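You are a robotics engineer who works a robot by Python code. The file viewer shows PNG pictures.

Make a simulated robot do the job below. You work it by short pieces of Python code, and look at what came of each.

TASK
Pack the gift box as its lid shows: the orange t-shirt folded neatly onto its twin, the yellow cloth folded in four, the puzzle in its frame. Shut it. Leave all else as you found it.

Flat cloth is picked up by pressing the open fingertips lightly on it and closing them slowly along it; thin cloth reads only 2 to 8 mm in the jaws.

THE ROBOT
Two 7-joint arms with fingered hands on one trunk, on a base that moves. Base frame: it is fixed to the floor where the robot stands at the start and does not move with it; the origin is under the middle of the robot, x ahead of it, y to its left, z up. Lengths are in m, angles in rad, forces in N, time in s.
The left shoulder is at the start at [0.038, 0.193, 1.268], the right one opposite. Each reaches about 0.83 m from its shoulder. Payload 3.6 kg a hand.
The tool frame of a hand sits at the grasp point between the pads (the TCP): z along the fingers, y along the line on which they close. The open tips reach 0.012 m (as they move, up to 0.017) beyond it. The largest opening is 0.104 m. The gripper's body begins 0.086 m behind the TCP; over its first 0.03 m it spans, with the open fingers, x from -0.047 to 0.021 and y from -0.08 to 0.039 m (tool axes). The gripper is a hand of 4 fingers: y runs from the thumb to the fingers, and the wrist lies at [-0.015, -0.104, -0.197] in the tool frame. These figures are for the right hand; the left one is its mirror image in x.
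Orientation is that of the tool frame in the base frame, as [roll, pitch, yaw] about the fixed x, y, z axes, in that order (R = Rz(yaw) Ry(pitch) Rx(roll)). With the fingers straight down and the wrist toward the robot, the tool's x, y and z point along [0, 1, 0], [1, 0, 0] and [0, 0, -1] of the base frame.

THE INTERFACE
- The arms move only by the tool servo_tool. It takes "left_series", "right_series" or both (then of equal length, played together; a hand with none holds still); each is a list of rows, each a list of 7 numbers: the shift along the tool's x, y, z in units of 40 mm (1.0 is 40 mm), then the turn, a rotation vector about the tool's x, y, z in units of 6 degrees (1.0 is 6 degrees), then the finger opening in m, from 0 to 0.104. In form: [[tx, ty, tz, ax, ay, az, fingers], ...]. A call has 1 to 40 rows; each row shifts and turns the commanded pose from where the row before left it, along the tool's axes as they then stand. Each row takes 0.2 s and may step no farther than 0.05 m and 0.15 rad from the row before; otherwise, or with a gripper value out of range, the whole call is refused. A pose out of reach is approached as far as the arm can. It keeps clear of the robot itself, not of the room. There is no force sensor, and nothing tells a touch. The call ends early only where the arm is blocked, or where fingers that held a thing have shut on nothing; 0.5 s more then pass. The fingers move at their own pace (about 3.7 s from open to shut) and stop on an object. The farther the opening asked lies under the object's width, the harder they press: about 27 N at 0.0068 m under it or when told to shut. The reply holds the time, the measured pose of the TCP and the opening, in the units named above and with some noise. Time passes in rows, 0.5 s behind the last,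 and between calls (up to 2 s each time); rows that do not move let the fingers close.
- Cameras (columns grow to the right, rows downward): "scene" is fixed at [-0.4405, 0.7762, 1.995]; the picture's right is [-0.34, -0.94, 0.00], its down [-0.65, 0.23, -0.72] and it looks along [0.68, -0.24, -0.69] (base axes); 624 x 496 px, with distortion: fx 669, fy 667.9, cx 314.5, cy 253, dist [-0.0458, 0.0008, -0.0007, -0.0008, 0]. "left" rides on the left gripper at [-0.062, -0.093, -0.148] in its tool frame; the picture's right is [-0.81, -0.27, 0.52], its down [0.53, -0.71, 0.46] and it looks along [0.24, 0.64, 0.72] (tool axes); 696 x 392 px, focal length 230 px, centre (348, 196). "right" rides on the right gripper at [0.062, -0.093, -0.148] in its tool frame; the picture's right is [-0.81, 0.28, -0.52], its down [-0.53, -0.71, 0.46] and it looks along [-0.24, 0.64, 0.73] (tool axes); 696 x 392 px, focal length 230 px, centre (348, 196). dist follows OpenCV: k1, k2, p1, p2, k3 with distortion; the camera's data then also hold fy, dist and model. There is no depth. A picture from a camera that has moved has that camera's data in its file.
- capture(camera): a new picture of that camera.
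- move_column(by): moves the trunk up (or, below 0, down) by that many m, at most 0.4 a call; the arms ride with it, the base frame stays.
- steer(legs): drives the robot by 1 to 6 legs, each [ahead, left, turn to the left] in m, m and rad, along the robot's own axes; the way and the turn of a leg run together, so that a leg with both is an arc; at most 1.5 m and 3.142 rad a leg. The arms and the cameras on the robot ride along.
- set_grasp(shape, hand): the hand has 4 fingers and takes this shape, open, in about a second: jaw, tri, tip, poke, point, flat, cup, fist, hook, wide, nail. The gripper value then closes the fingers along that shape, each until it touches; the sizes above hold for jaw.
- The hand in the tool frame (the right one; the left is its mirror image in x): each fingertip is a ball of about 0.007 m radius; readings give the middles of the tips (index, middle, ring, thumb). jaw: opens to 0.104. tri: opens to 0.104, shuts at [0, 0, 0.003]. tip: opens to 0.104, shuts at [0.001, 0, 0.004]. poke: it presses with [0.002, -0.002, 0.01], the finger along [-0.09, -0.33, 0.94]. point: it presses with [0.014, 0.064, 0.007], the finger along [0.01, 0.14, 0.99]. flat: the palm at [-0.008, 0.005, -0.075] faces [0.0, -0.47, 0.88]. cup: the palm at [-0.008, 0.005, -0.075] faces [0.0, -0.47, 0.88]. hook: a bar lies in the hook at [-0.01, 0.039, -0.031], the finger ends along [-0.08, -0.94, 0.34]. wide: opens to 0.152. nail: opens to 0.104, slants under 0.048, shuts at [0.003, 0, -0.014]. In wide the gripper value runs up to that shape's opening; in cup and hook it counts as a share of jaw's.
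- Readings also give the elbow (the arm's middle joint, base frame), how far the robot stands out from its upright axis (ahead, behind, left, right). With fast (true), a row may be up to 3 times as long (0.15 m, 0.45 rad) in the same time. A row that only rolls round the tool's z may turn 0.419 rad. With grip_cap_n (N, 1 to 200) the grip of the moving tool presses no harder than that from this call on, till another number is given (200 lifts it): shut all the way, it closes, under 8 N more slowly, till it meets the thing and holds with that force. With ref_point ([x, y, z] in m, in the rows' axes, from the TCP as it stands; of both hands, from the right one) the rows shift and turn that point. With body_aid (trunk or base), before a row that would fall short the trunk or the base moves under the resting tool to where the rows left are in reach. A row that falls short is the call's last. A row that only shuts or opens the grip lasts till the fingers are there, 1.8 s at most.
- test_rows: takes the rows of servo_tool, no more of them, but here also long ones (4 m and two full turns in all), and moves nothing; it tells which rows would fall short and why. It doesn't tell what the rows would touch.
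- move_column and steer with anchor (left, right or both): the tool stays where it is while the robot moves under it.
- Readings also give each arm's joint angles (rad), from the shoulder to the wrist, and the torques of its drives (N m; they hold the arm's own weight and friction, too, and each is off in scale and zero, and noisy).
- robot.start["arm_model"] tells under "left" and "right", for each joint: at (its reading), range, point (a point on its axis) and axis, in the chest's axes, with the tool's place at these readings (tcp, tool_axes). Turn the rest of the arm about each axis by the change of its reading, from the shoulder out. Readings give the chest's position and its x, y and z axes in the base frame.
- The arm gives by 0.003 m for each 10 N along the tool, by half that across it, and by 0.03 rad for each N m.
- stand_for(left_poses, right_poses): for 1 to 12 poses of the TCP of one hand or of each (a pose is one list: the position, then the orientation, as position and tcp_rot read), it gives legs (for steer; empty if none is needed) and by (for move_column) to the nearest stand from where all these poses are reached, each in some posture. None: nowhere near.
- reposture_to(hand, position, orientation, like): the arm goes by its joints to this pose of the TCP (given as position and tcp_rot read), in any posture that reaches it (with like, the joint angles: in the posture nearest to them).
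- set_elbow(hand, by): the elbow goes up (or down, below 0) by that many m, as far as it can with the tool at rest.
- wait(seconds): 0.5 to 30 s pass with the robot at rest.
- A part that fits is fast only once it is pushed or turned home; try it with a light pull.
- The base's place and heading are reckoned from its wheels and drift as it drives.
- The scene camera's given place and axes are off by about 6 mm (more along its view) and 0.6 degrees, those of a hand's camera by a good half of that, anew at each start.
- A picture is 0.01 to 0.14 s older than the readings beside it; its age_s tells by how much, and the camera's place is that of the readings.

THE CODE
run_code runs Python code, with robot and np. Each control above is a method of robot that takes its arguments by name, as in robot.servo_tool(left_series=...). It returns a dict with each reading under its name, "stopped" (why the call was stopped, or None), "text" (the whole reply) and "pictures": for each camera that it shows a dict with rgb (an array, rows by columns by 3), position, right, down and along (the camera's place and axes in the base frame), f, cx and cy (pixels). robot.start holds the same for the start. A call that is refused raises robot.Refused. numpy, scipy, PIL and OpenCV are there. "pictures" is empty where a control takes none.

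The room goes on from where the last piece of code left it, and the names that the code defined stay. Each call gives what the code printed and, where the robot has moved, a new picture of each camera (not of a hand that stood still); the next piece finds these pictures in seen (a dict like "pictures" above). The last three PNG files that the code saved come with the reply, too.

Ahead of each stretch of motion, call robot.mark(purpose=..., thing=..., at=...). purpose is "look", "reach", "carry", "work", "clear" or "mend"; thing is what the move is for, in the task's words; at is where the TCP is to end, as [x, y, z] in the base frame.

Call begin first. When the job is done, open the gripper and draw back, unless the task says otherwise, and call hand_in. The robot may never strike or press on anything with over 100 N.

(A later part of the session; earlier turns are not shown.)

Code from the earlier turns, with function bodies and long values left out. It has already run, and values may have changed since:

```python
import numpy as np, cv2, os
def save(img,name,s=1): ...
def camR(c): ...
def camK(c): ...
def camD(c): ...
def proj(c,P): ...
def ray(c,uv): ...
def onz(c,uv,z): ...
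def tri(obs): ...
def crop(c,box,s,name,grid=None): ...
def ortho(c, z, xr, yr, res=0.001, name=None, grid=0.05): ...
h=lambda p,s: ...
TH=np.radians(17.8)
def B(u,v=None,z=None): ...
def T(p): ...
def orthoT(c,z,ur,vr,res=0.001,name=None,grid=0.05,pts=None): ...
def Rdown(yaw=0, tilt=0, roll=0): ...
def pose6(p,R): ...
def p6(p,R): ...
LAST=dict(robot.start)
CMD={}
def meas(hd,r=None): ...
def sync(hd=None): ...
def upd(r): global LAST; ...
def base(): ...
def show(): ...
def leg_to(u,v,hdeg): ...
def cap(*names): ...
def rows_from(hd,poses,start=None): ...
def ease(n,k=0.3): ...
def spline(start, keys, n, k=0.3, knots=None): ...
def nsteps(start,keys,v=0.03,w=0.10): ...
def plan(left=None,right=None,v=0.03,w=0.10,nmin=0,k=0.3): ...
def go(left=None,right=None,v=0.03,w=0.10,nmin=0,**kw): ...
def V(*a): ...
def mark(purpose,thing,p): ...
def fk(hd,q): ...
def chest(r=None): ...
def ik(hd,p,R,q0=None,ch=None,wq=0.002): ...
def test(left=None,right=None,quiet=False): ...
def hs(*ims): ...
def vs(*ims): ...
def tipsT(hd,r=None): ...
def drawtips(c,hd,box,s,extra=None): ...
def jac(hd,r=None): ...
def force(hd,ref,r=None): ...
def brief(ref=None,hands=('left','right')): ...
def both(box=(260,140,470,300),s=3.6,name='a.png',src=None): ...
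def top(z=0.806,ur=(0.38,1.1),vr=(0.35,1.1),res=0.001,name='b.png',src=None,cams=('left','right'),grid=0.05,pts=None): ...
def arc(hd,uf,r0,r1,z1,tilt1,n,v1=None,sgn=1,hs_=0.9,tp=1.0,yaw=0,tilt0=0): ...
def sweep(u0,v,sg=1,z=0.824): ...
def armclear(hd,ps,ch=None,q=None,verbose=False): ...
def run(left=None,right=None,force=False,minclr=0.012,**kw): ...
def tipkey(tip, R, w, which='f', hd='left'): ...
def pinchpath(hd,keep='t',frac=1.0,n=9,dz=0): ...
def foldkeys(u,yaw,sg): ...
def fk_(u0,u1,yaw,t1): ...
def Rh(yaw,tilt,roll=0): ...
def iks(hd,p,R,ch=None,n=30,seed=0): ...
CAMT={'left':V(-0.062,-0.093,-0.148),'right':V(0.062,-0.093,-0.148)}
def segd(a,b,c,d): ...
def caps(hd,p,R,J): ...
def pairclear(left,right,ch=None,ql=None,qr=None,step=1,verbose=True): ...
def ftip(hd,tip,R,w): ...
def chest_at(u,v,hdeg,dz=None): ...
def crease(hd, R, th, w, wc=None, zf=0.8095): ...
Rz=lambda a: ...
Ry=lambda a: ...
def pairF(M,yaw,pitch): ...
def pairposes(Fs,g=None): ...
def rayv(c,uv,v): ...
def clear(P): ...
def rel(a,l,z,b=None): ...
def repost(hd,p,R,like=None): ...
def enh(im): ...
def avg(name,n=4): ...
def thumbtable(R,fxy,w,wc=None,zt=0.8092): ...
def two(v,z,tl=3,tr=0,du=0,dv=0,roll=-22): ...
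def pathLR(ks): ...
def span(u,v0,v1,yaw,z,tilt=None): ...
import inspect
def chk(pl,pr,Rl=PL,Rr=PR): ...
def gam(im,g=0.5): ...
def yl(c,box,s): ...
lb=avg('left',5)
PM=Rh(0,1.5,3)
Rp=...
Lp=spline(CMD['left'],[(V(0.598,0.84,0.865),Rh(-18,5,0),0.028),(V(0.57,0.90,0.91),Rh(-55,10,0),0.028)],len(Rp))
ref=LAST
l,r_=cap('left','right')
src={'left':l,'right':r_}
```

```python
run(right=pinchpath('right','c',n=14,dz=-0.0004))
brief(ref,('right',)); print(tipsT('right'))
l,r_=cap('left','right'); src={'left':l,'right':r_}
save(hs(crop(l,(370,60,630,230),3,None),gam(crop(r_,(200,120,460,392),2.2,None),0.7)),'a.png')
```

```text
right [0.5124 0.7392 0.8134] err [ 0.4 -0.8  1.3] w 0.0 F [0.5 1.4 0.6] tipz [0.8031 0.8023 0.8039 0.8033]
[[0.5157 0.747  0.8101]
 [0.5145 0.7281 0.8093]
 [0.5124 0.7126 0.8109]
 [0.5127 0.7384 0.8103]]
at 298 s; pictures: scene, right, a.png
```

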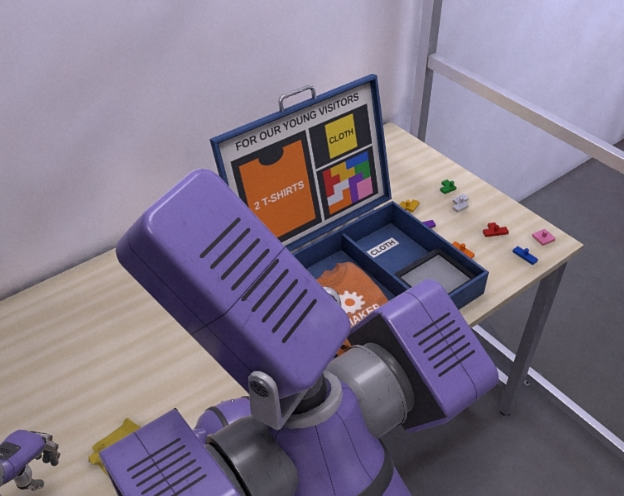

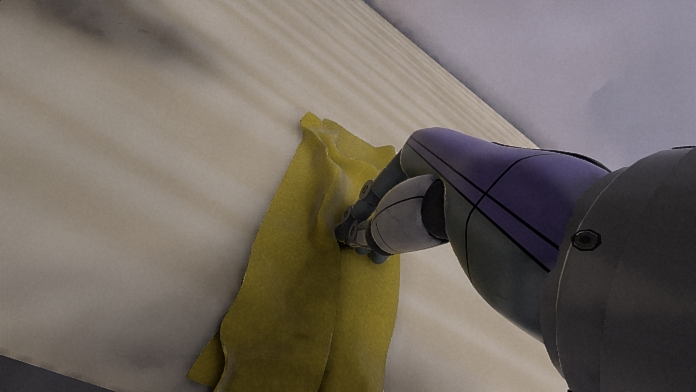

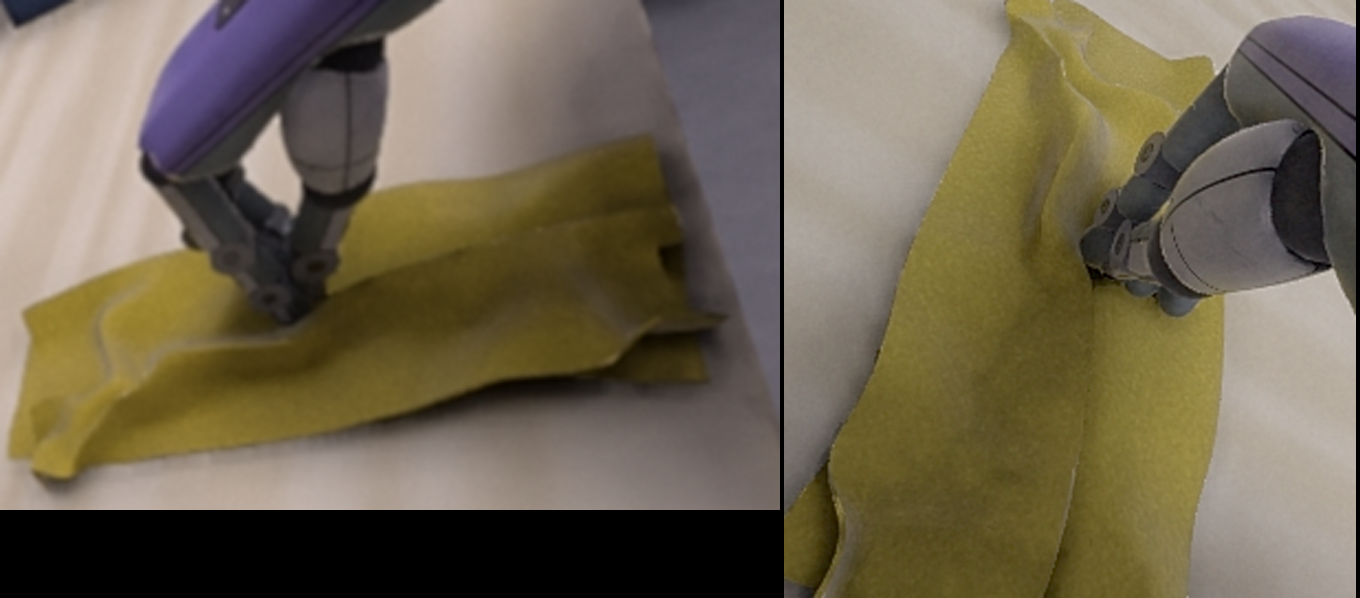

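```python
la=avg('left',4); ra=avg('right',4); src={'left':la,'right':ra}
top(0.806,(0.38,0.70),(0.64,0.86),0.0004,'b.png',src=src,grid=0.02,pts=tipsT('right'))
```

```text
at 301 s; pictures: b.png
```

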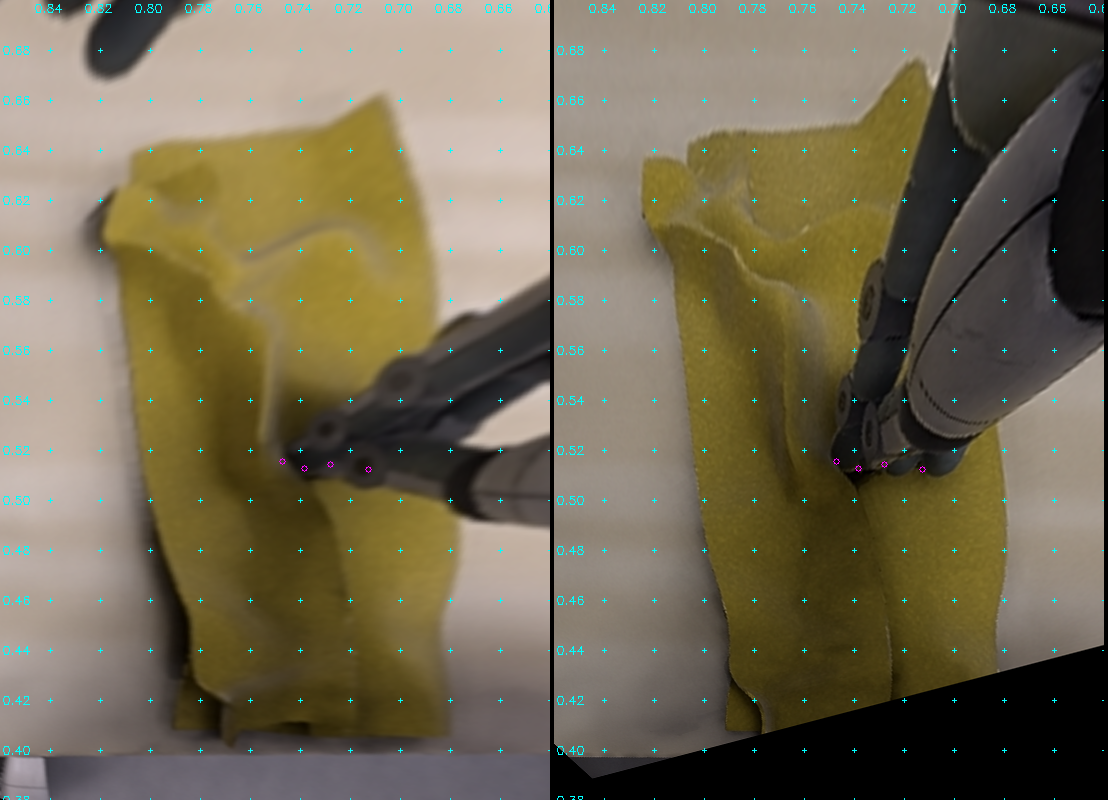

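```python
PM=Rh(5,0.5,3)
mark('mend','yellow cloth',V(0.528,0.728,0.811))
Rp=spline(CMD['right'],[(V(0.514,0.739,0.828),Rh(1,1,3),0.0)],3)+spline((V(0.514,0.739,0.828),Rh(1,1,3),0.012),[(V(0.528,0.728,0.830),PM,0.05)],8)+spline((V(0.528,0.728,0.830),PM,0.05),[(V(0.528,0.728,0.8105),PM,0.05)],4)
run(right=Rp)
brief(ref,('right',)); print(tipsT('right'))
l,r_=cap('left','right'); src={'left':l,'right':r_}
save(hs(crop(l,(370,60,630,230),3,None),gam(crop(r_,(200,90,460,392),2.2,None),0.7)),'a.png')
```

```text
STOPPED: stopped in row 2 (right hand): the held thing left the tool; the commanded pose is now the measured one
t: 302.0
left_position: [0.2675, 1.0309, 0.9102]
left_tcp_rot: [2.967, -0.003, 0.926]
left_width: 0.0254
left_shape: jaw
left_fingertips: [[-0.0054, 0.0203, 0.0042], [0.0115, 0.0211, 0.0042], [0.0274, 0.021, 0.0001], [0.0004, -0.0226, 0.0025]]
left_joint angles: [0.333, 1.262, -0.15, 1.855, 1.826, -0.848, -0.901]
left_joint torques: [4.54, 15.77, 7.22, 2.28, 0.46, 0.43, 0.05]
left_elbow: [-0.119, 1.1, 1.127]
right_position: [0.2629, 0.8601, 0.8174]
right_tcp_rot: [3.114, -0.051, 1.881]
right_width: 0.0
right_shape: jaw
right_fingertips: [[0.0053, 0.0031, 0.0036], [-0.0125, 0.002, 0.0029], [-0.
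OFF right [0.5132 0.7386 0.8174] [0.528  0.728  0.8105] t: 302.0
left_position: [0.2675, 1.0309, 0.9102]
left_tcp_rot: [2.967, -0.003, 0.926]
left_width: 0.0254
left_shape: jaw
left_fingertips: [[-0.0054, 0.0203, 0.0042], [0.0115, 0.0211, 0.0042], [0.0274, 0.021, 0.0001], [0.0004, -0.0226, 0.0025]]
left_joint angles: [0.333, 1.262, -0.15, 1.855, 1.826, -
Traceback (most recent call last):
  File "code118", line 4, in <module>
    run(right=Rp)
    ~~~^^^^^^^^^^
  File "code27", line 10, in run
    return _run2(left,right,force,**kw)
  File "code11", line 20, in run
    print('OFF',hd,meas(hd)[0],CMD[hd][0],r['text'][:300]); raise RuntimeError('ended off the aim')
                                                            ^^^^^^^^^^^^^^^^^^^^^^^^^^^^^^^^^^^^^^^
RuntimeError: ended off the aim
at 302 s; pictures: scene, right
```

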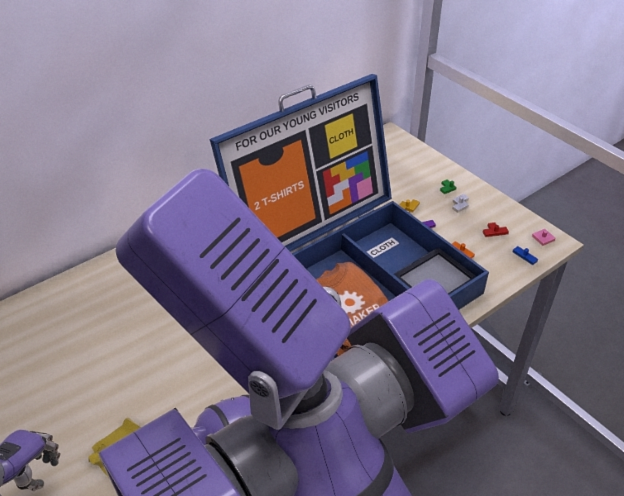

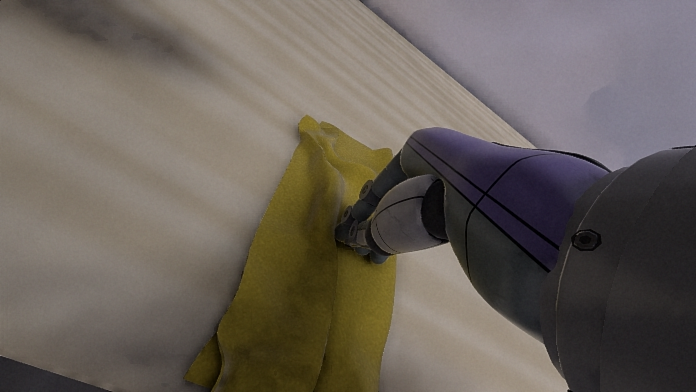

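```python
sync(); print(CMD['right'])
s=(CMD['right'][0],CMD['right'][1],0.012)
Rp=spline(s,[(V(0.516,0.737,0.828),Rh(2,1,3),0.02),(V(0.528,0.728,0.830),PM,0.05)],9,knots=[0,2,9])+spline((V(0.528,0.728,0.830),PM,0.05),[(V(0.528,0.728,0.8105),PM,0.05)],4)
run(right=Rp)
brief(ref,('right',)); print(tipsT('right'))
l,r_=cap('left','right'); src={'left':l,'right':r_}
save(hs(crop(l,(370,60,630,230),3,None),gam(crop(r_,(200,90,460,392),2.2,None),0.7)),'a.png')
```

```text
[array([0.5132, 0.7386, 0.8174]), array([[ 0.0005,  0.9996,  0.0276],
       [ 0.9987, -0.0019,  0.0509],
       [ 0.051 ,  0.0276, -0.9983]]), 0.05]
right [0.528  0.7283 0.8129] err [-0.   0.3  2.4] w 0.0493 F [1.8 5.3 1.4] tipz [0.8024 0.8008 0.8048 0.8025]
[[0.5592 0.7372 0.8094]
 [0.5614 0.7201 0.8078]
 [0.5626 0.7031 0.8118]
 [0.495  0.7255 0.8095]]
at 307 s; pictures: scene, right, a.png
```

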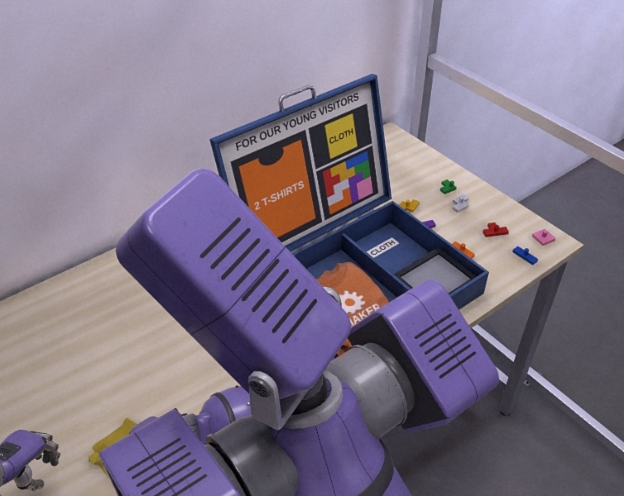

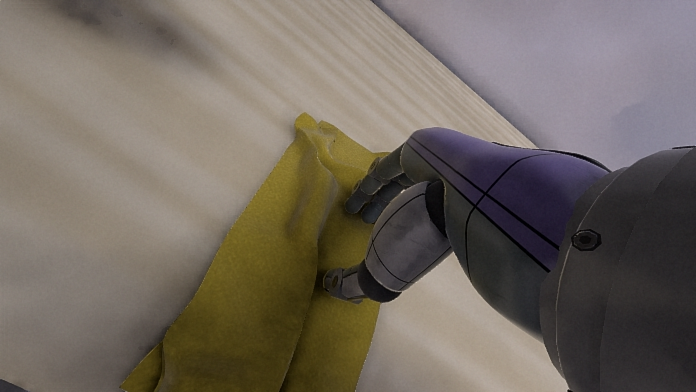

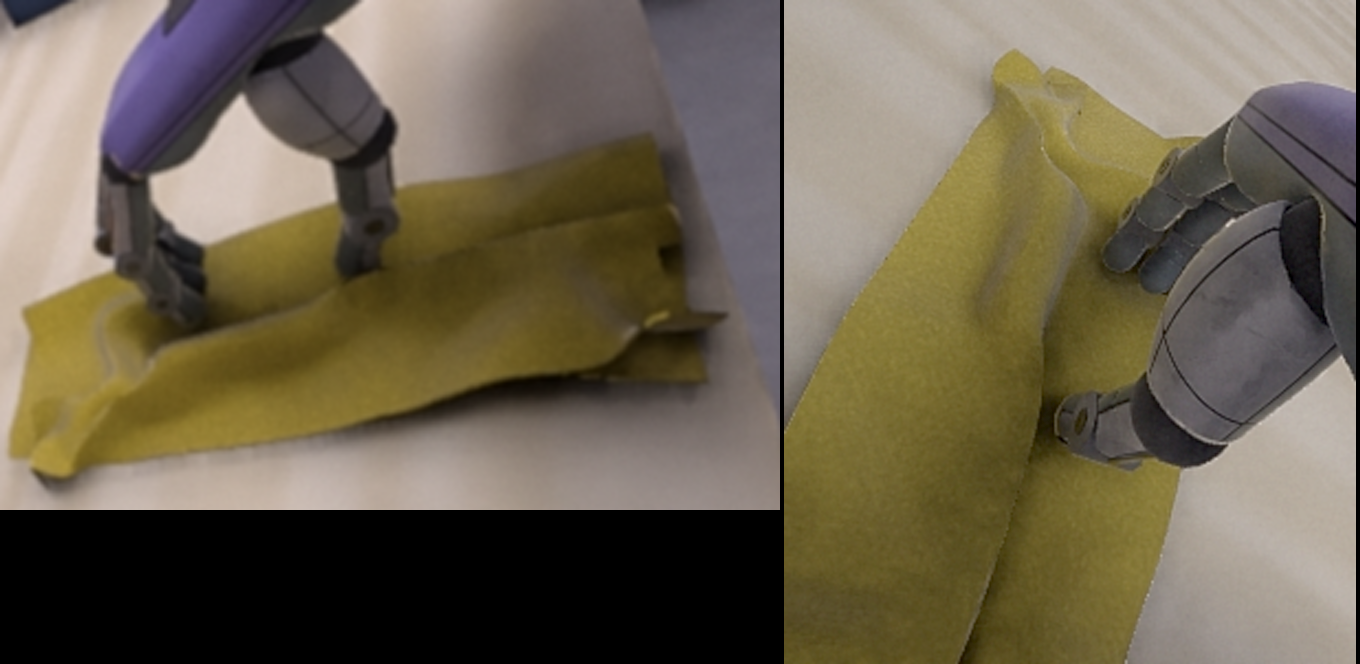

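```python
pp=pinchpath('right','c',n=13,dz=0)
pp=[(p+V(0,0,-0.001),R,w) for p,R,w in pp]
run(right=pp[:6])
brief(ref,('right',)); print(tipsT('right'))
l,r_=cap('left','right'); src={'left':l,'right':r_}
save(hs(crop(l,(370,60,630,230),3,None),gam(crop(r_,(200,90,460,392),2.2,None),0.7)),'a.png')
```

```text
right [0.5282 0.728  0.8114] err [ 0.2 -0.   1.9] w 0.0213 F [0.3 3.  2.7] tipz [0.8027 0.802  0.803  0.8045]
[[0.5429 0.7352 0.8097]
 [0.5459 0.7184 0.809 ]
 [0.5464 0.7016 0.81  ]
 [0.5205 0.7284 0.8115]]
at 310 s; pictures: scene, right, a.png
```

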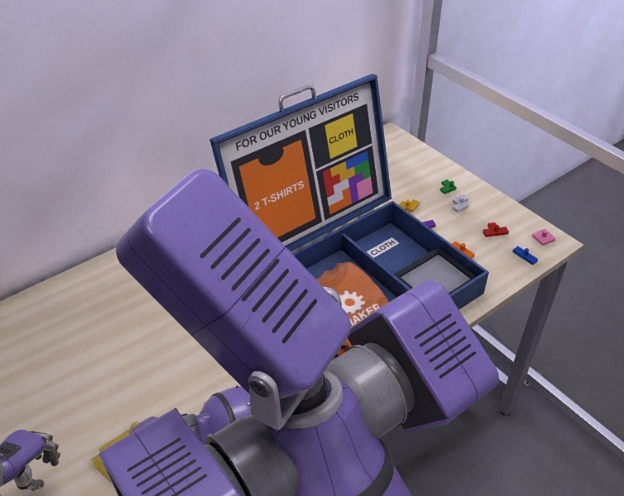

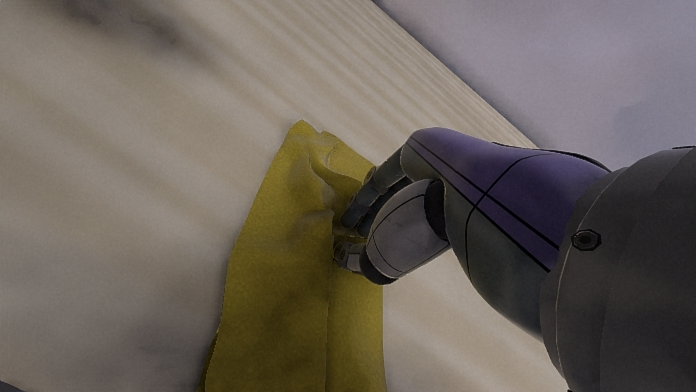

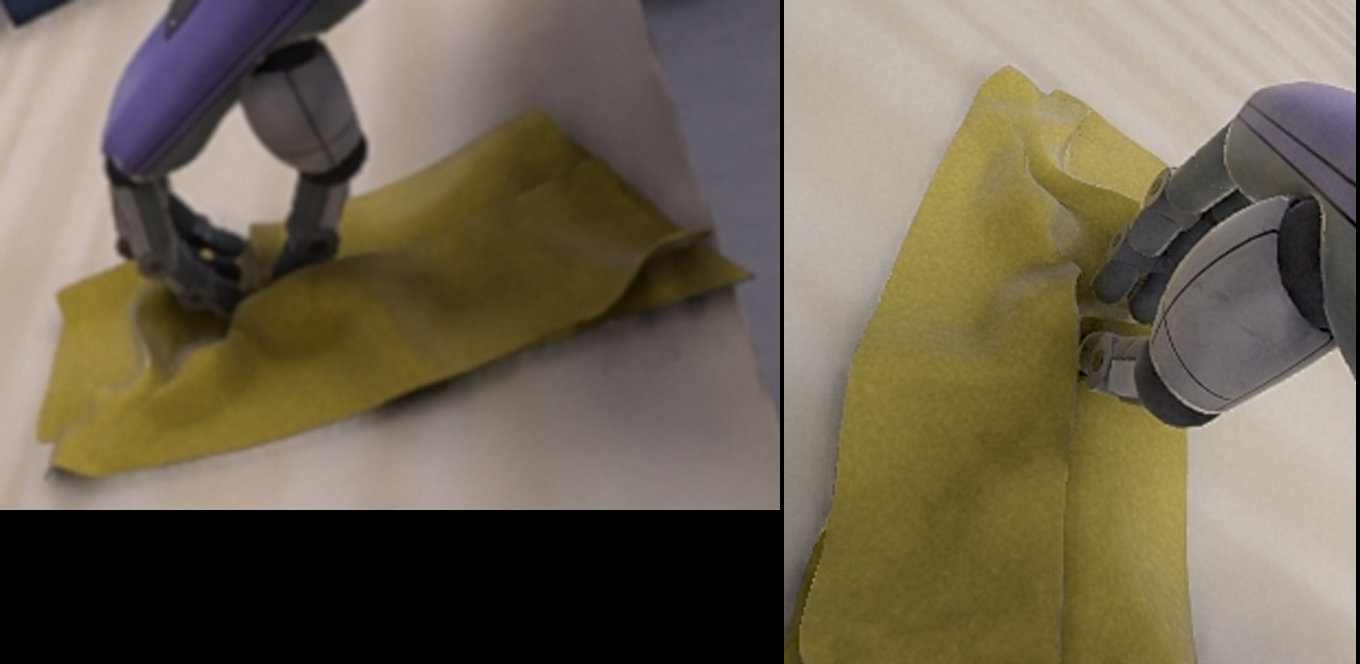

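```python
run(right=[(p,R,w) for p,R,w in pp[7:]])
brief(ref,('right',)); print(tipsT('right'))
l,r_=cap('left','right'); src={'left':l,'right':r_}
save(hs(crop(l,(370,60,630,230),3,None),gam(crop(r_,(200,90,460,392),2.2,None),0.7)),'a.png')
if LAST['right_width']>0.002:
    mark('work','yellow cloth',V(0.535,0.728,0.93))
    go(right=[(V(0.529,0.728,0.84),PM,0),(V(0.538,0.728,0.93),Rh(5,6,3),0)],v=0.018)
    brief(ref,('right',))
    l,r_=cap('left','right'); src={'left':l,'right':r_}
    save(hs(crop(l,(330,0,630,230),3,None),gam(crop(r_,(200,90,460,392),2.2,None),0.7)),'b.png')
```

```text
right [0.5281 0.728  0.812 ] err [0.1 0.  2.5] w 0.0093 F [0.4 3.2 3.6] tipz [0.8024 0.8015 0.8029 0.8042]
[[0.5402 0.7343 0.8094]
 [0.5414 0.7183 0.8085]
 [0.5384 0.7011 0.8099]
 [0.5266 0.7274 0.8112]]
right [0.5383 0.7281 0.9306] err [0.3 0.1 0.6] w 0.0058 F [-3.7  0.7 -0.3] tipz [0.9212 0.9215 0.9212 0.9236]
at 315 s; pictures: scene, right, a.png, b.png
```

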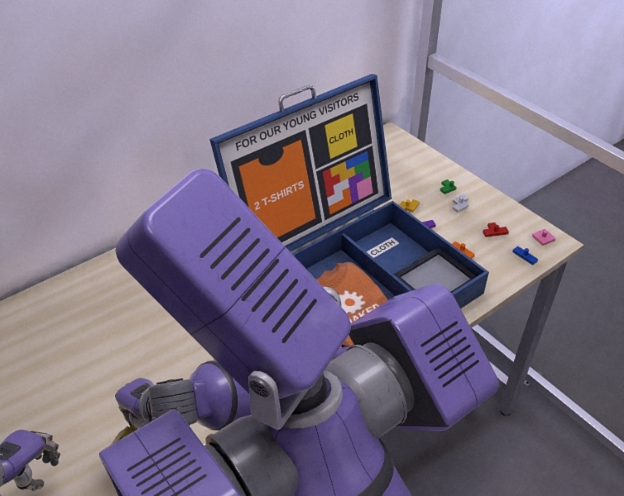

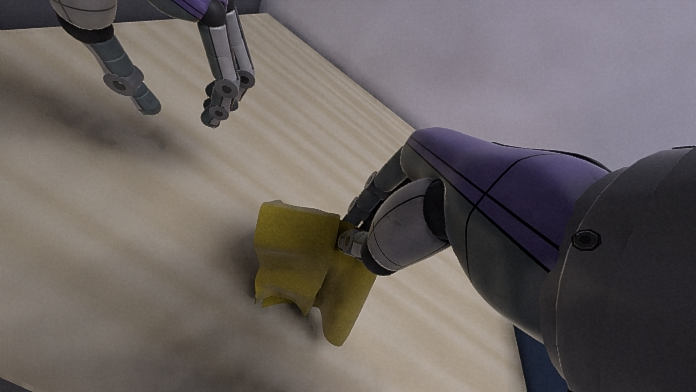

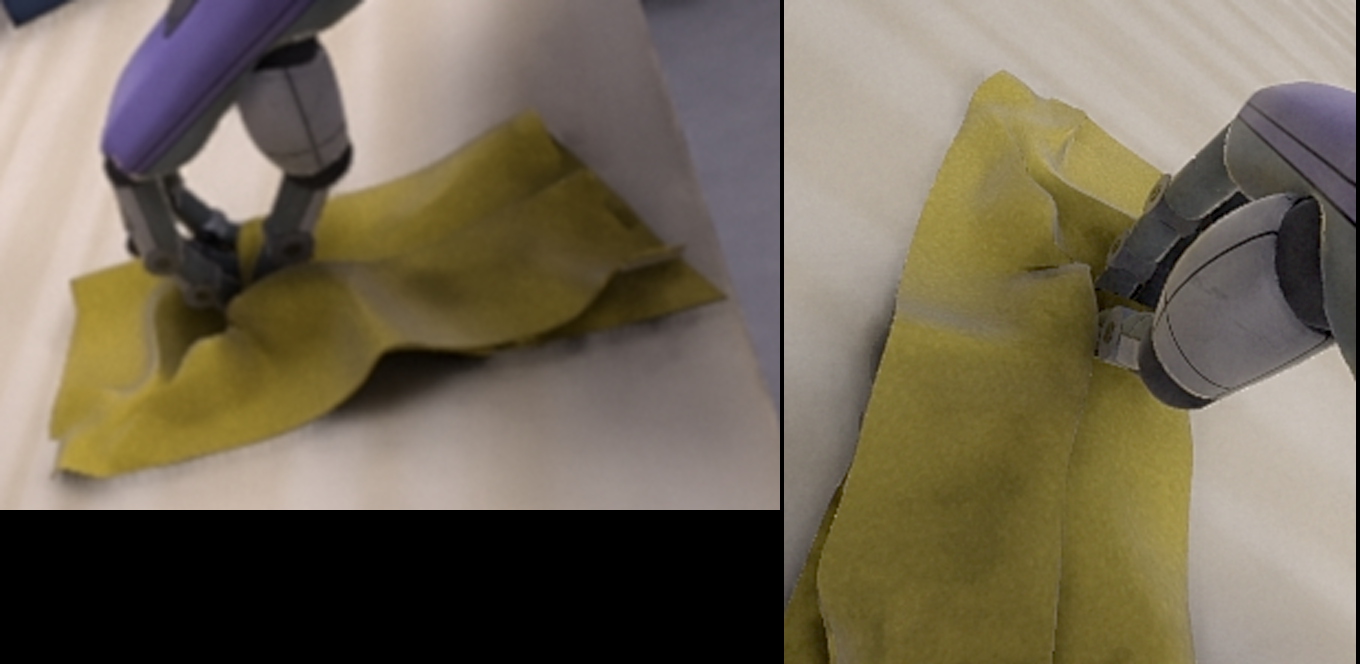

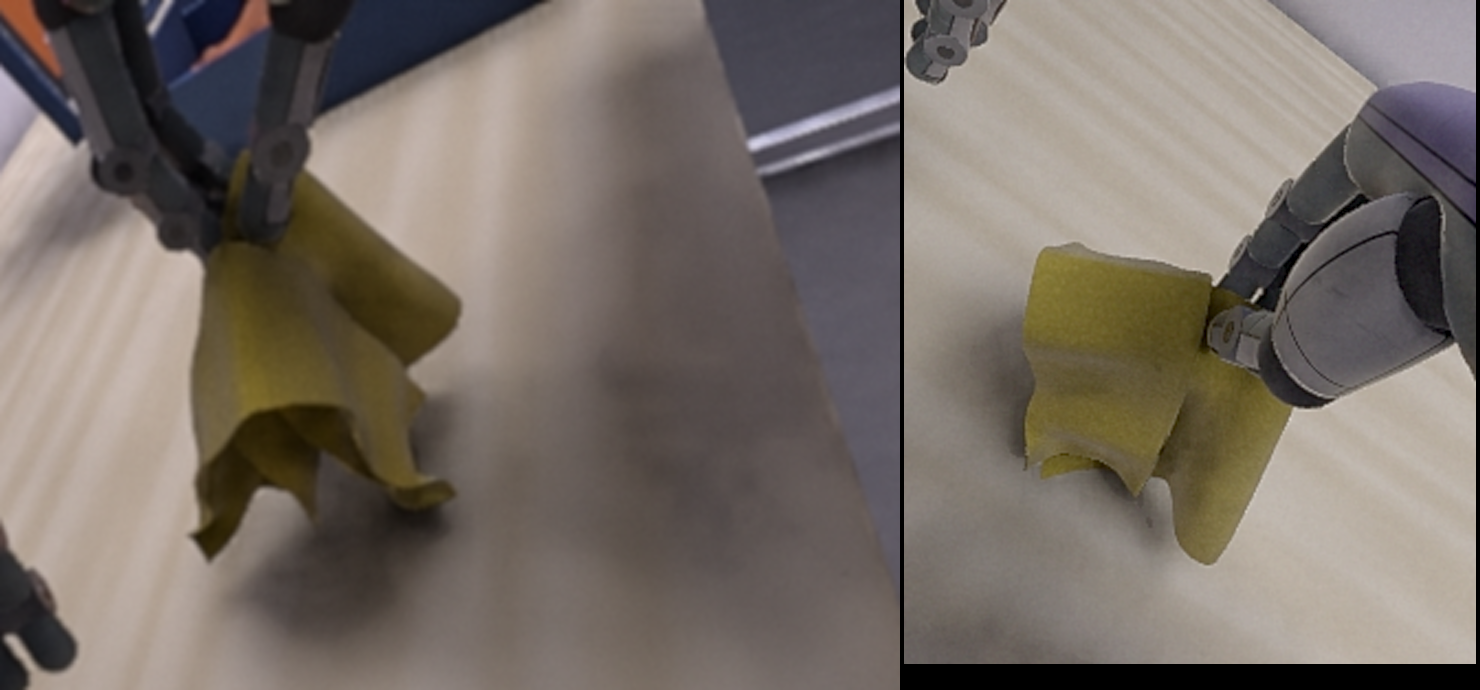

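```python
la=avg('left',6); ra=avg('right',6)
save(hs(gam(crop(la,(380,40,500,200),6,None,10),0.7),gam(crop(ra,(240,185,390,355),5.6,None,10),0.6)),'a.png')
print(T(la['position']),T(ra['position']))
```

```text
[0.4509 0.9594 1.0399] [0.426  0.7723 1.07  ]
at 315 s; pictures: a.png
```

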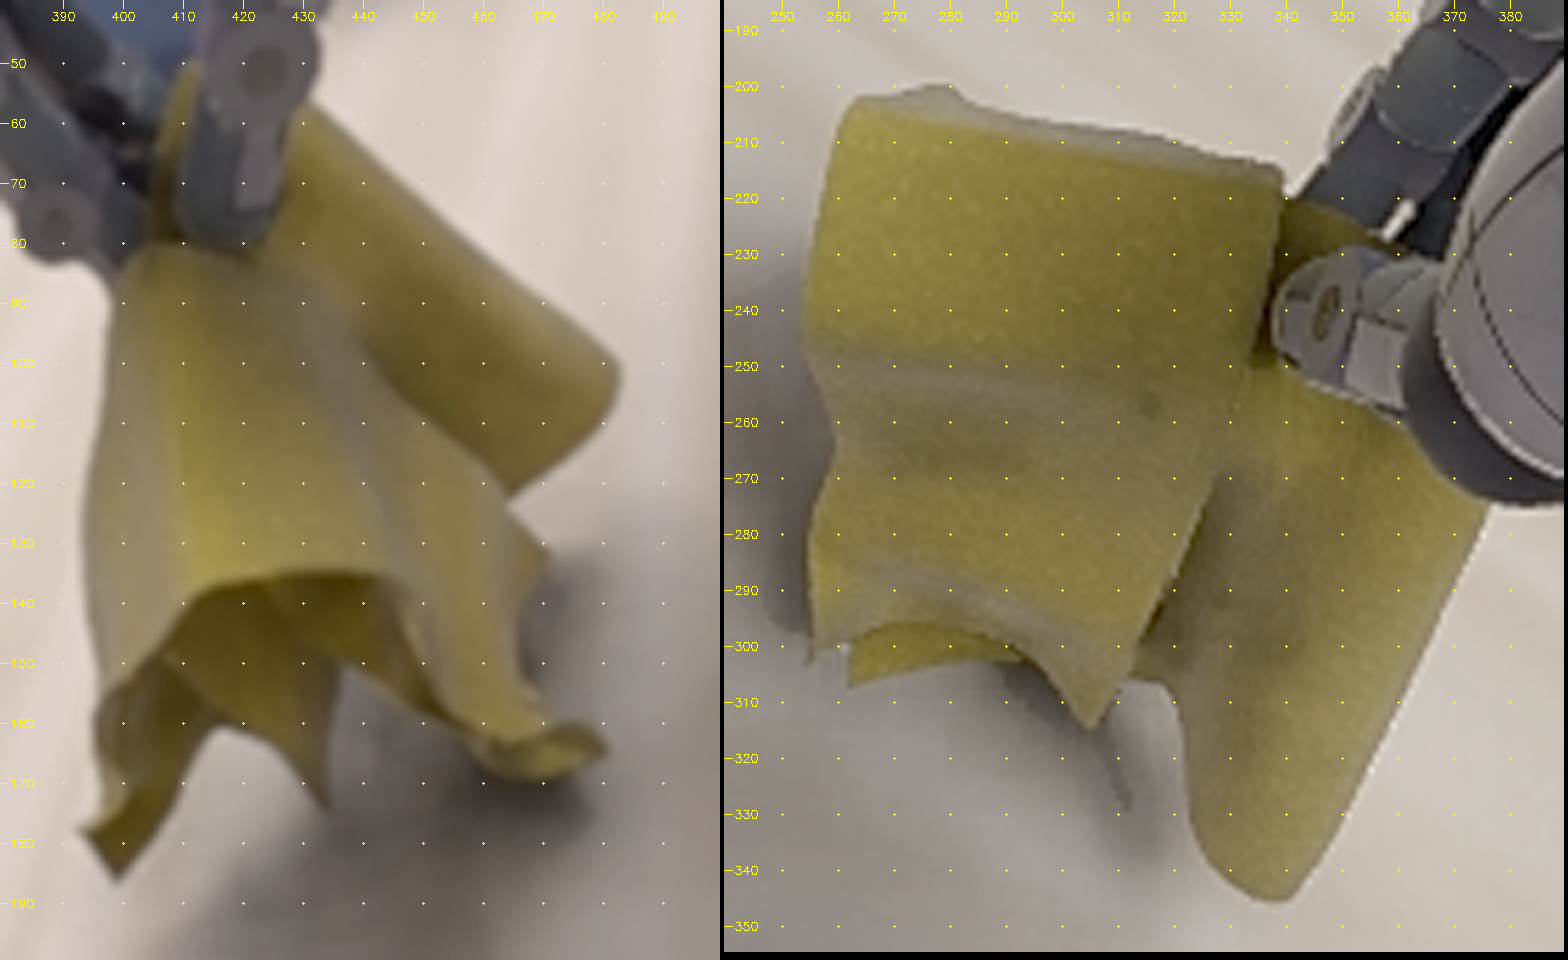

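```python
for nm,a,b in [('near crease corner',(483,103),(338,345)),('A1',(480,164),(254,303)),('pleat near',(471,132),(305,314)),('U near',(444,136),(254,248)),('U far',(412,139),(263,203)),('pleat top',(408,81),(339,216)),('inner corner',(434,174),(262,307))]:
    p,e=tri([(la,a),(ra,b)]); print(nm,T(p).round(3),e.round(1))
for uv in [(399,186),(434,174)]:
    print([T(onz(la,uv,z)).round(3) for z in (0.803,0.82)])
```

```text
near crease corner [0.498 0.666 0.834] [-0.3 -0.1 -0.1  0.2]
A1 [0.5   0.756 0.818] [ 1.4  0.2  0.7 -0.9]
pleat near [0.511 0.707 0.826] [ 0.4  0.1  0.2 -0.3]
U near [0.513 0.783 0.892] [ 3.2  0.8  1.6 -2.3]
U far [0.537 0.798 0.911] [-0.1 -0.  -0.1  0.1]
pleat top [0.542 0.744 0.94 ] [-2.9 -1.  -1.3  2. ]
inner corner [0.534 0.741 0.779] [ 25.2   5.2  12.7 -18.2]
[array([[0.609, 0.761, 0.803]]), array([[0.598, 0.775, 0.82 ]])]
[array([[0.56 , 0.747, 0.803]]), array([[0.552, 0.763, 0.82 ]])]
at 315 s; pictures: none, as the robot has not moved
```

```python
R1_=Rh(5,0,16)
k=[(V(0.555,0.728,0.955),R1_,0)]
print(armclear('right',k,verbose=True))
mark('work','yellow cloth',k[0][0])
go(right=k,v=0.012,w=0.06)
la=avg('left',4); ra=avg('right',4)
save(hs(gam(crop(la,(360,10,490,190),5,None,10),0.7),gam(crop(ra,(230,175,400,365),4.8,None,10),0.6)),'a.png')
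```

```text
right [0.555 0.728 0.955] q [ 1.03  0.05 -1.03  2.02  0.16 -1.73  1.18] e 0.0000 elb [0.397 0.413 0.987] clr 0.087 0
((np.float64(0.087), 0, array([0.555, 0.728, 0.955])), np.float64(0.0))
at 317 s; pictures: scene, right, a.png
```

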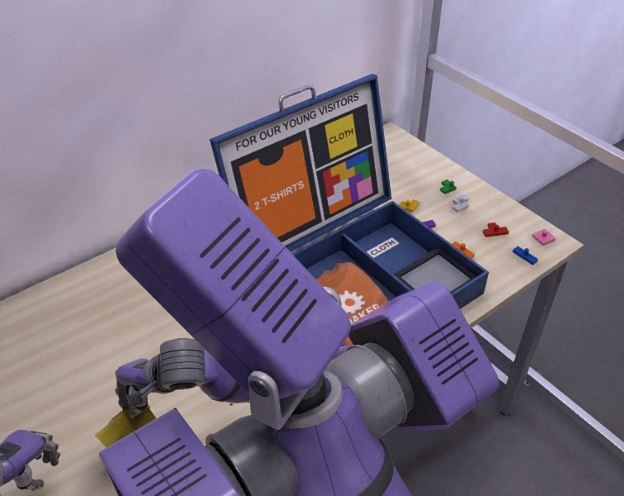

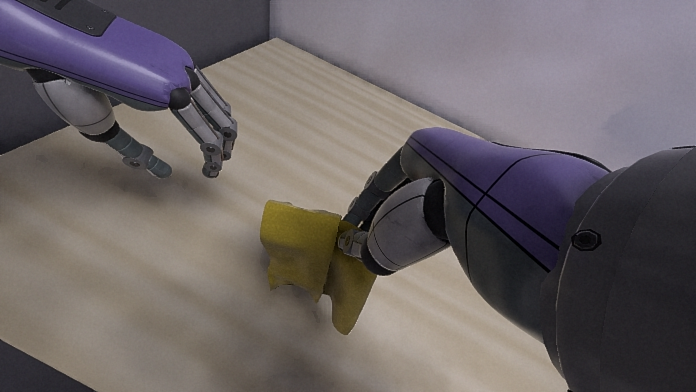

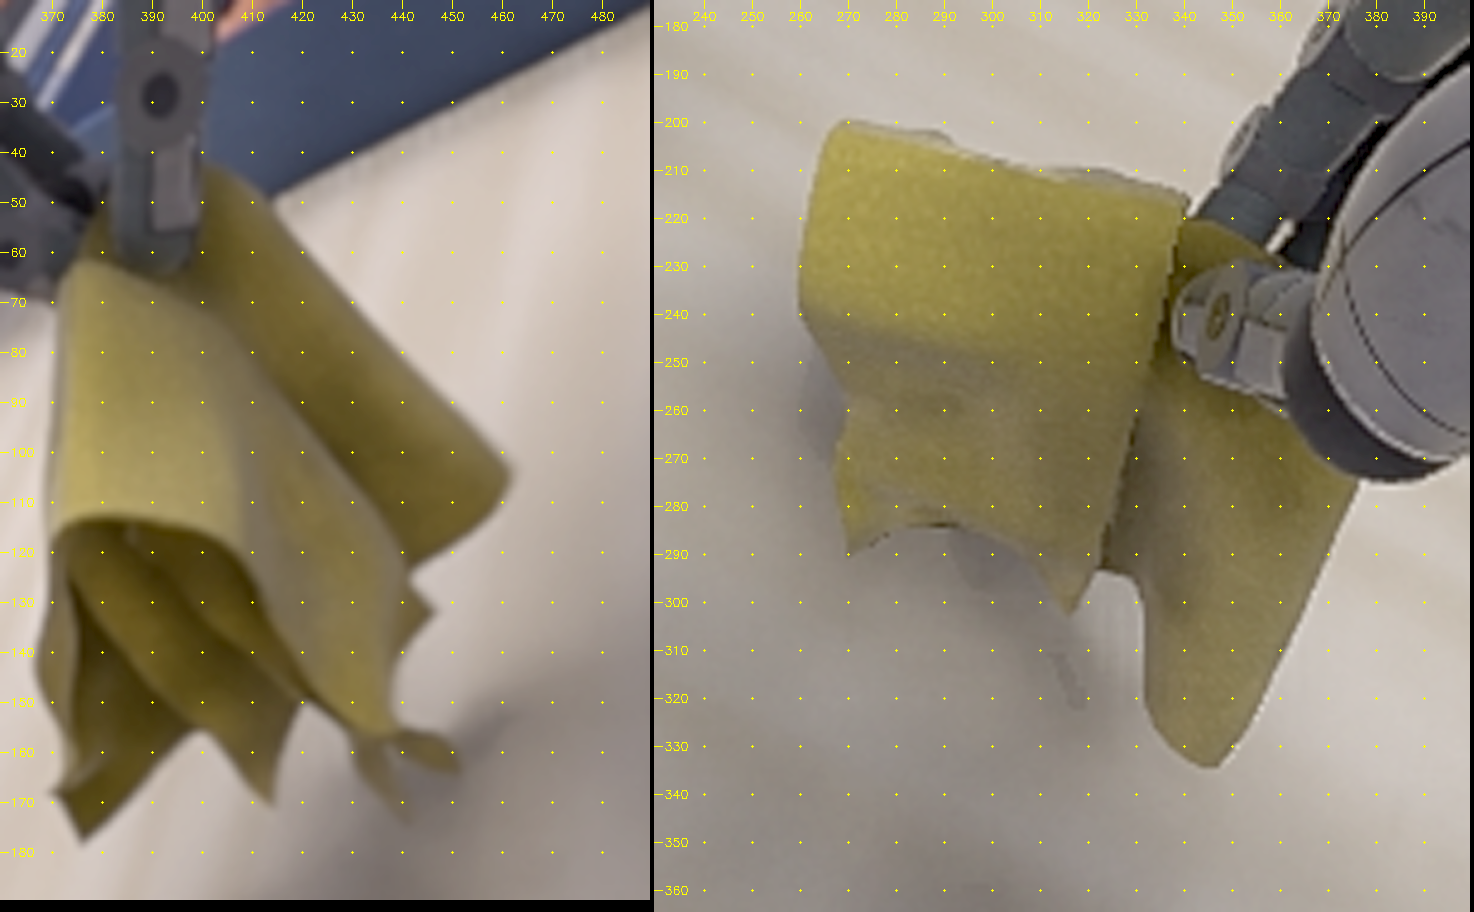

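```python
ks=[(V(0.585,0.731,0.928),Rh(5,-8,16),0),(V(0.630,0.735,0.895),Rh(5,-14,13),0),(V(0.680,0.739,0.858),Rh(5,-20,8),0),(V(0.725,0.743,0.828),Rh(5,-25,4),0)]
P=plan(right=ks,v=0.018)
print(len(P['right']),armclear('right',P['right'][::3]+[P['right'][-1]],verbose=True))
print(pairclear([CMD['left']]*len(P['right']),P['right'],step=3,verbose=False)[0]); test(**P)
```

```text
right [0.557 0.728 0.953] q [ 1.03  0.04 -1.02  2.    0.17 -1.73  1.17] e 0.0000 elb [0.396 0.414 0.986] clr 0.087 0
right [0.576 0.73  0.935] q [ 1.05  0.02 -0.97  1.87  0.26 -1.69  1.13] e 0.0000 elb [0.402 0.42  0.991] clr 0.093 0
right [0.615 0.734 0.906] q [ 1.12 -0.03 -0.92  1.59  0.35 -1.6   1.03] e 0.0000 elb [0.417 0.436 1.007] clr 0.111 0
right [0.656 0.737 0.876] q [ 1.22 -0.13 -0.9   1.24  0.41 -1.5   0.91] e 0.0000 elb [0.435 0.464 1.034] clr 0.148 0
right [0.696 0.74  0.847] q [ 1.39 -0.3  -0.86  0.67  0.47 -1.32  0.73] e 0.0001 elb [0.453 0.516 1.087] clr 0.165 5
right [0.722 0.743 0.83 ] q [ 1.6  -0.38 -1.46  0.29  1.14 -1.05  0.68] e 0.0162 elb [0.46  0.545 1.133] clr 0.152 5
right [0.725 0.743 0.828] q [ 1.62 -0.38 -1.56  0.28  1.24 -1.03  0.68] e 0.0195 elb [0.46  0.545 1.134] clr 0.151 5
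17 ((np.float64(0.087), 0, array([0.557, 0.728, 0.953])), np.float64(0.0195))
0.099
TEST: right hand would fall short: row 15, 16, 17 (row 15: joint 2 at its end (1 is at the shoulder); short by 0.011 m and 0.017 rad; the last pose is in reach with the trunk moved by -0.1 m; with body_aid the robot looks for a place from which the rows are in reach)
at 317 s; pictures: scene
```

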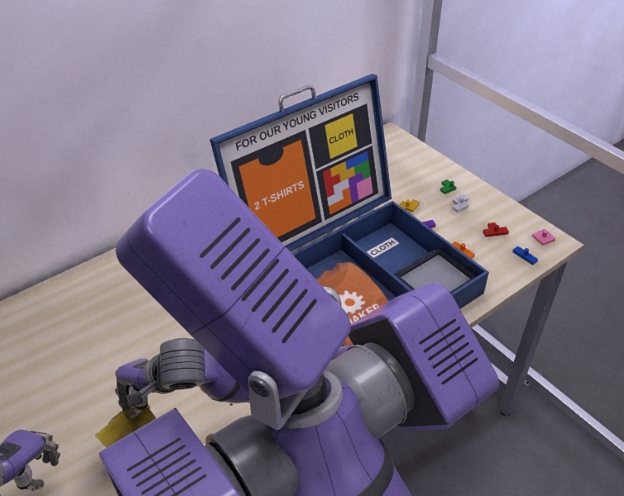

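```python
ks=[(V(0.570,0.728,0.930),Rh(5,-8,16),0),(V(0.613,0.729,0.897),Rh(5,-14,13),0),(V(0.657,0.730,0.860),Rh(5,-19,9),0),(V(0.692,0.731,0.830),Rh(5,-21,6),0)]
P=plan(right=ks,v=0.016)
print(len(P['right']),armclear('right',P['right'][-2:],verbose=True))
mark('work','yellow cloth',ks[-1][0])
run(**P)
la=avg('left',4); ra=avg('right',4); src={'left':la,'right':ra}
save(hs(gam(crop(la,(300,90,480,240),4.5,None,10),0.7),gam(crop(ra,(220,175,400,392),3.6,None,10),0.6)),'a.png')
top(0.808,(0.52,0.78),(0.62,0.86),0.0005,'b.png',src=src,grid=0.02,pts=tipsT('right'))
```

```text
right [0.689 0.731 0.832] q [ 1.32 -0.25 -0.87  0.78  0.43 -1.33  0.75] e 0.0001 elb [0.446 0.502 1.066] clr 0.151 5
right [0.692 0.731 0.83 ] q [ 1.33 -0.27 -0.86  0.74  0.43 -1.31  0.73] e 0.0000 elb [0.447 0.506 1.07 ] clr 0.148 5
17 ((np.float64(0.148), 5, array([0.692, 0.731, 0.83 ])), np.float64(0.0001))
at 321 s; pictures: scene, right, a.png, b.png
```

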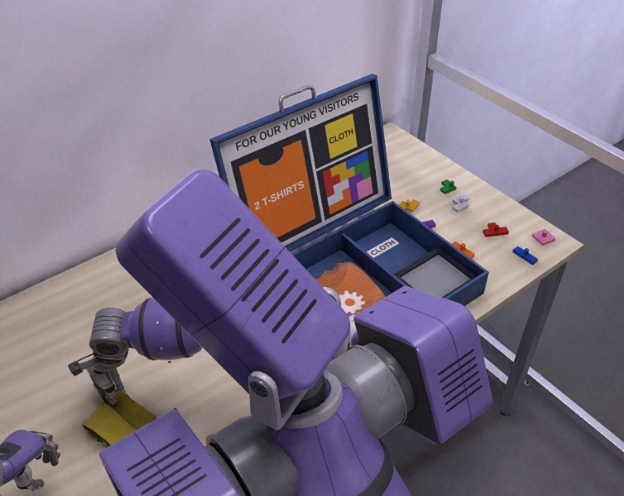

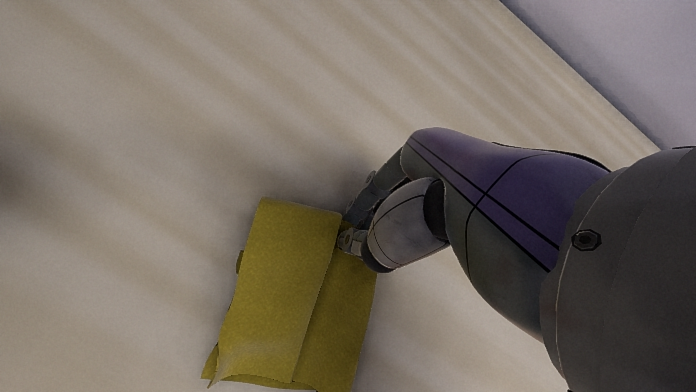

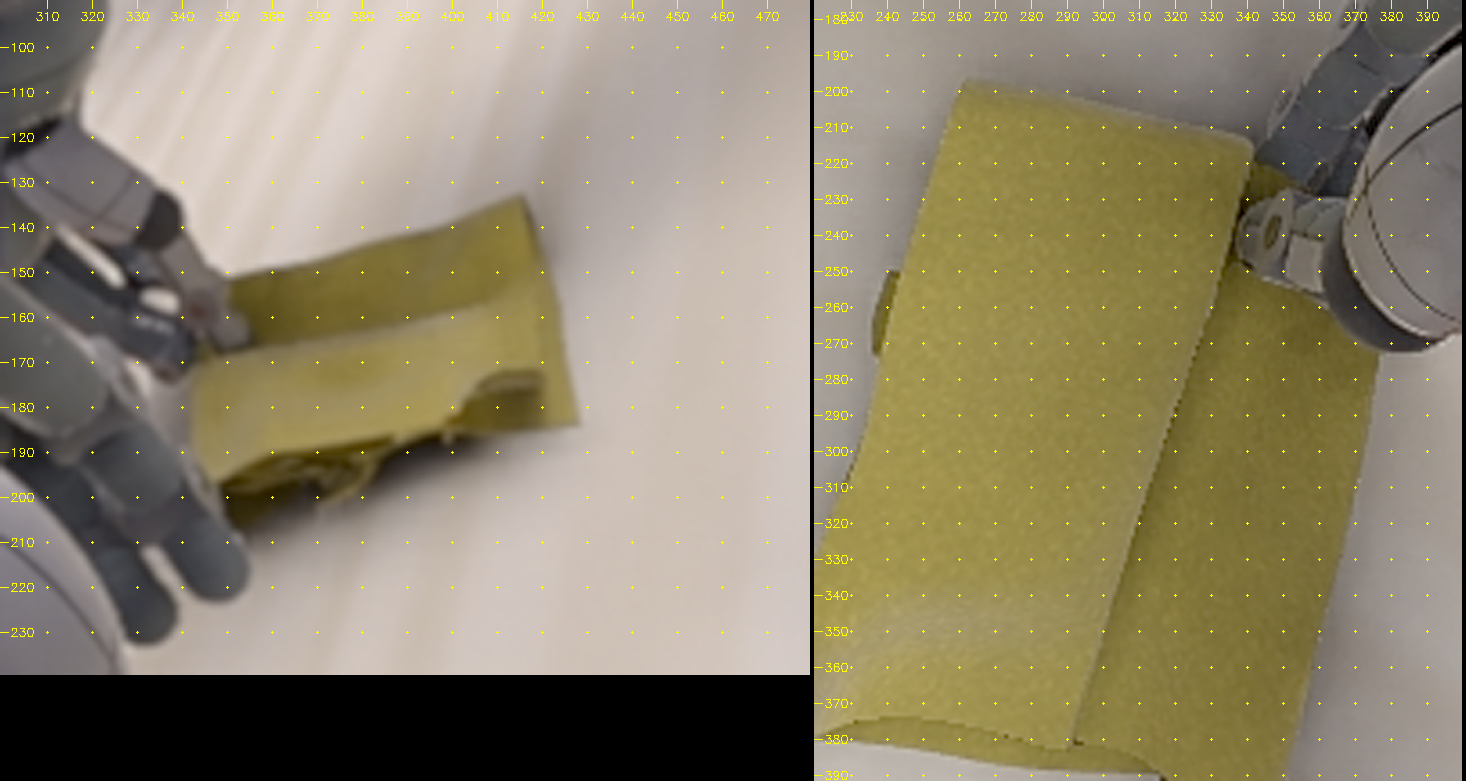

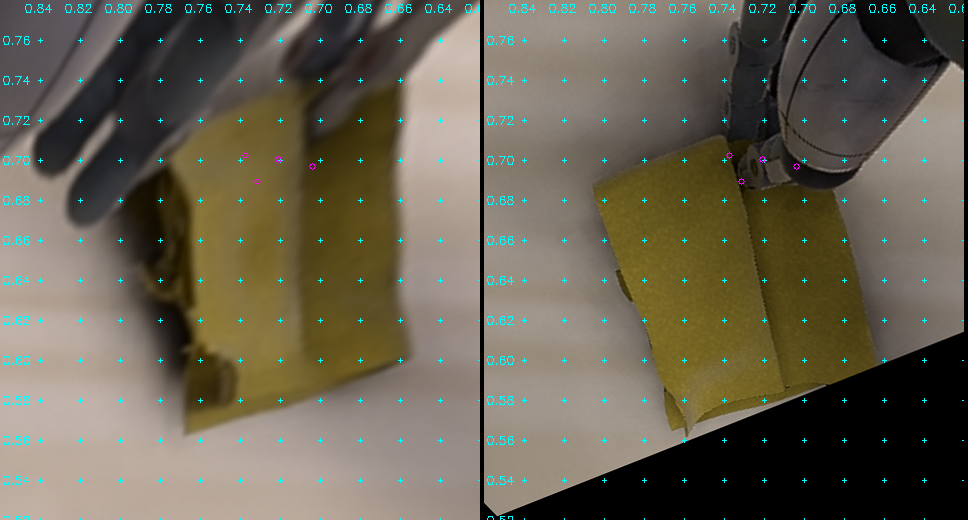

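```python
la=avg('left',10); sc=avg('scene',4)
im=crop(la,(335,160,435,220),12,None,10).astype(np.float32)
bl=cv2.GaussianBlur(im,(0,0),14); im=np.clip(im+1.2*(im-bl),0,255).astype(np.uint8)
save(gam(im,0.6),'a.png'); save(gam(crop(sc,(70,385,170,460),9,None),0.7),'b.png')
```

```text
at 321 s; pictures: a.png, b.png
```

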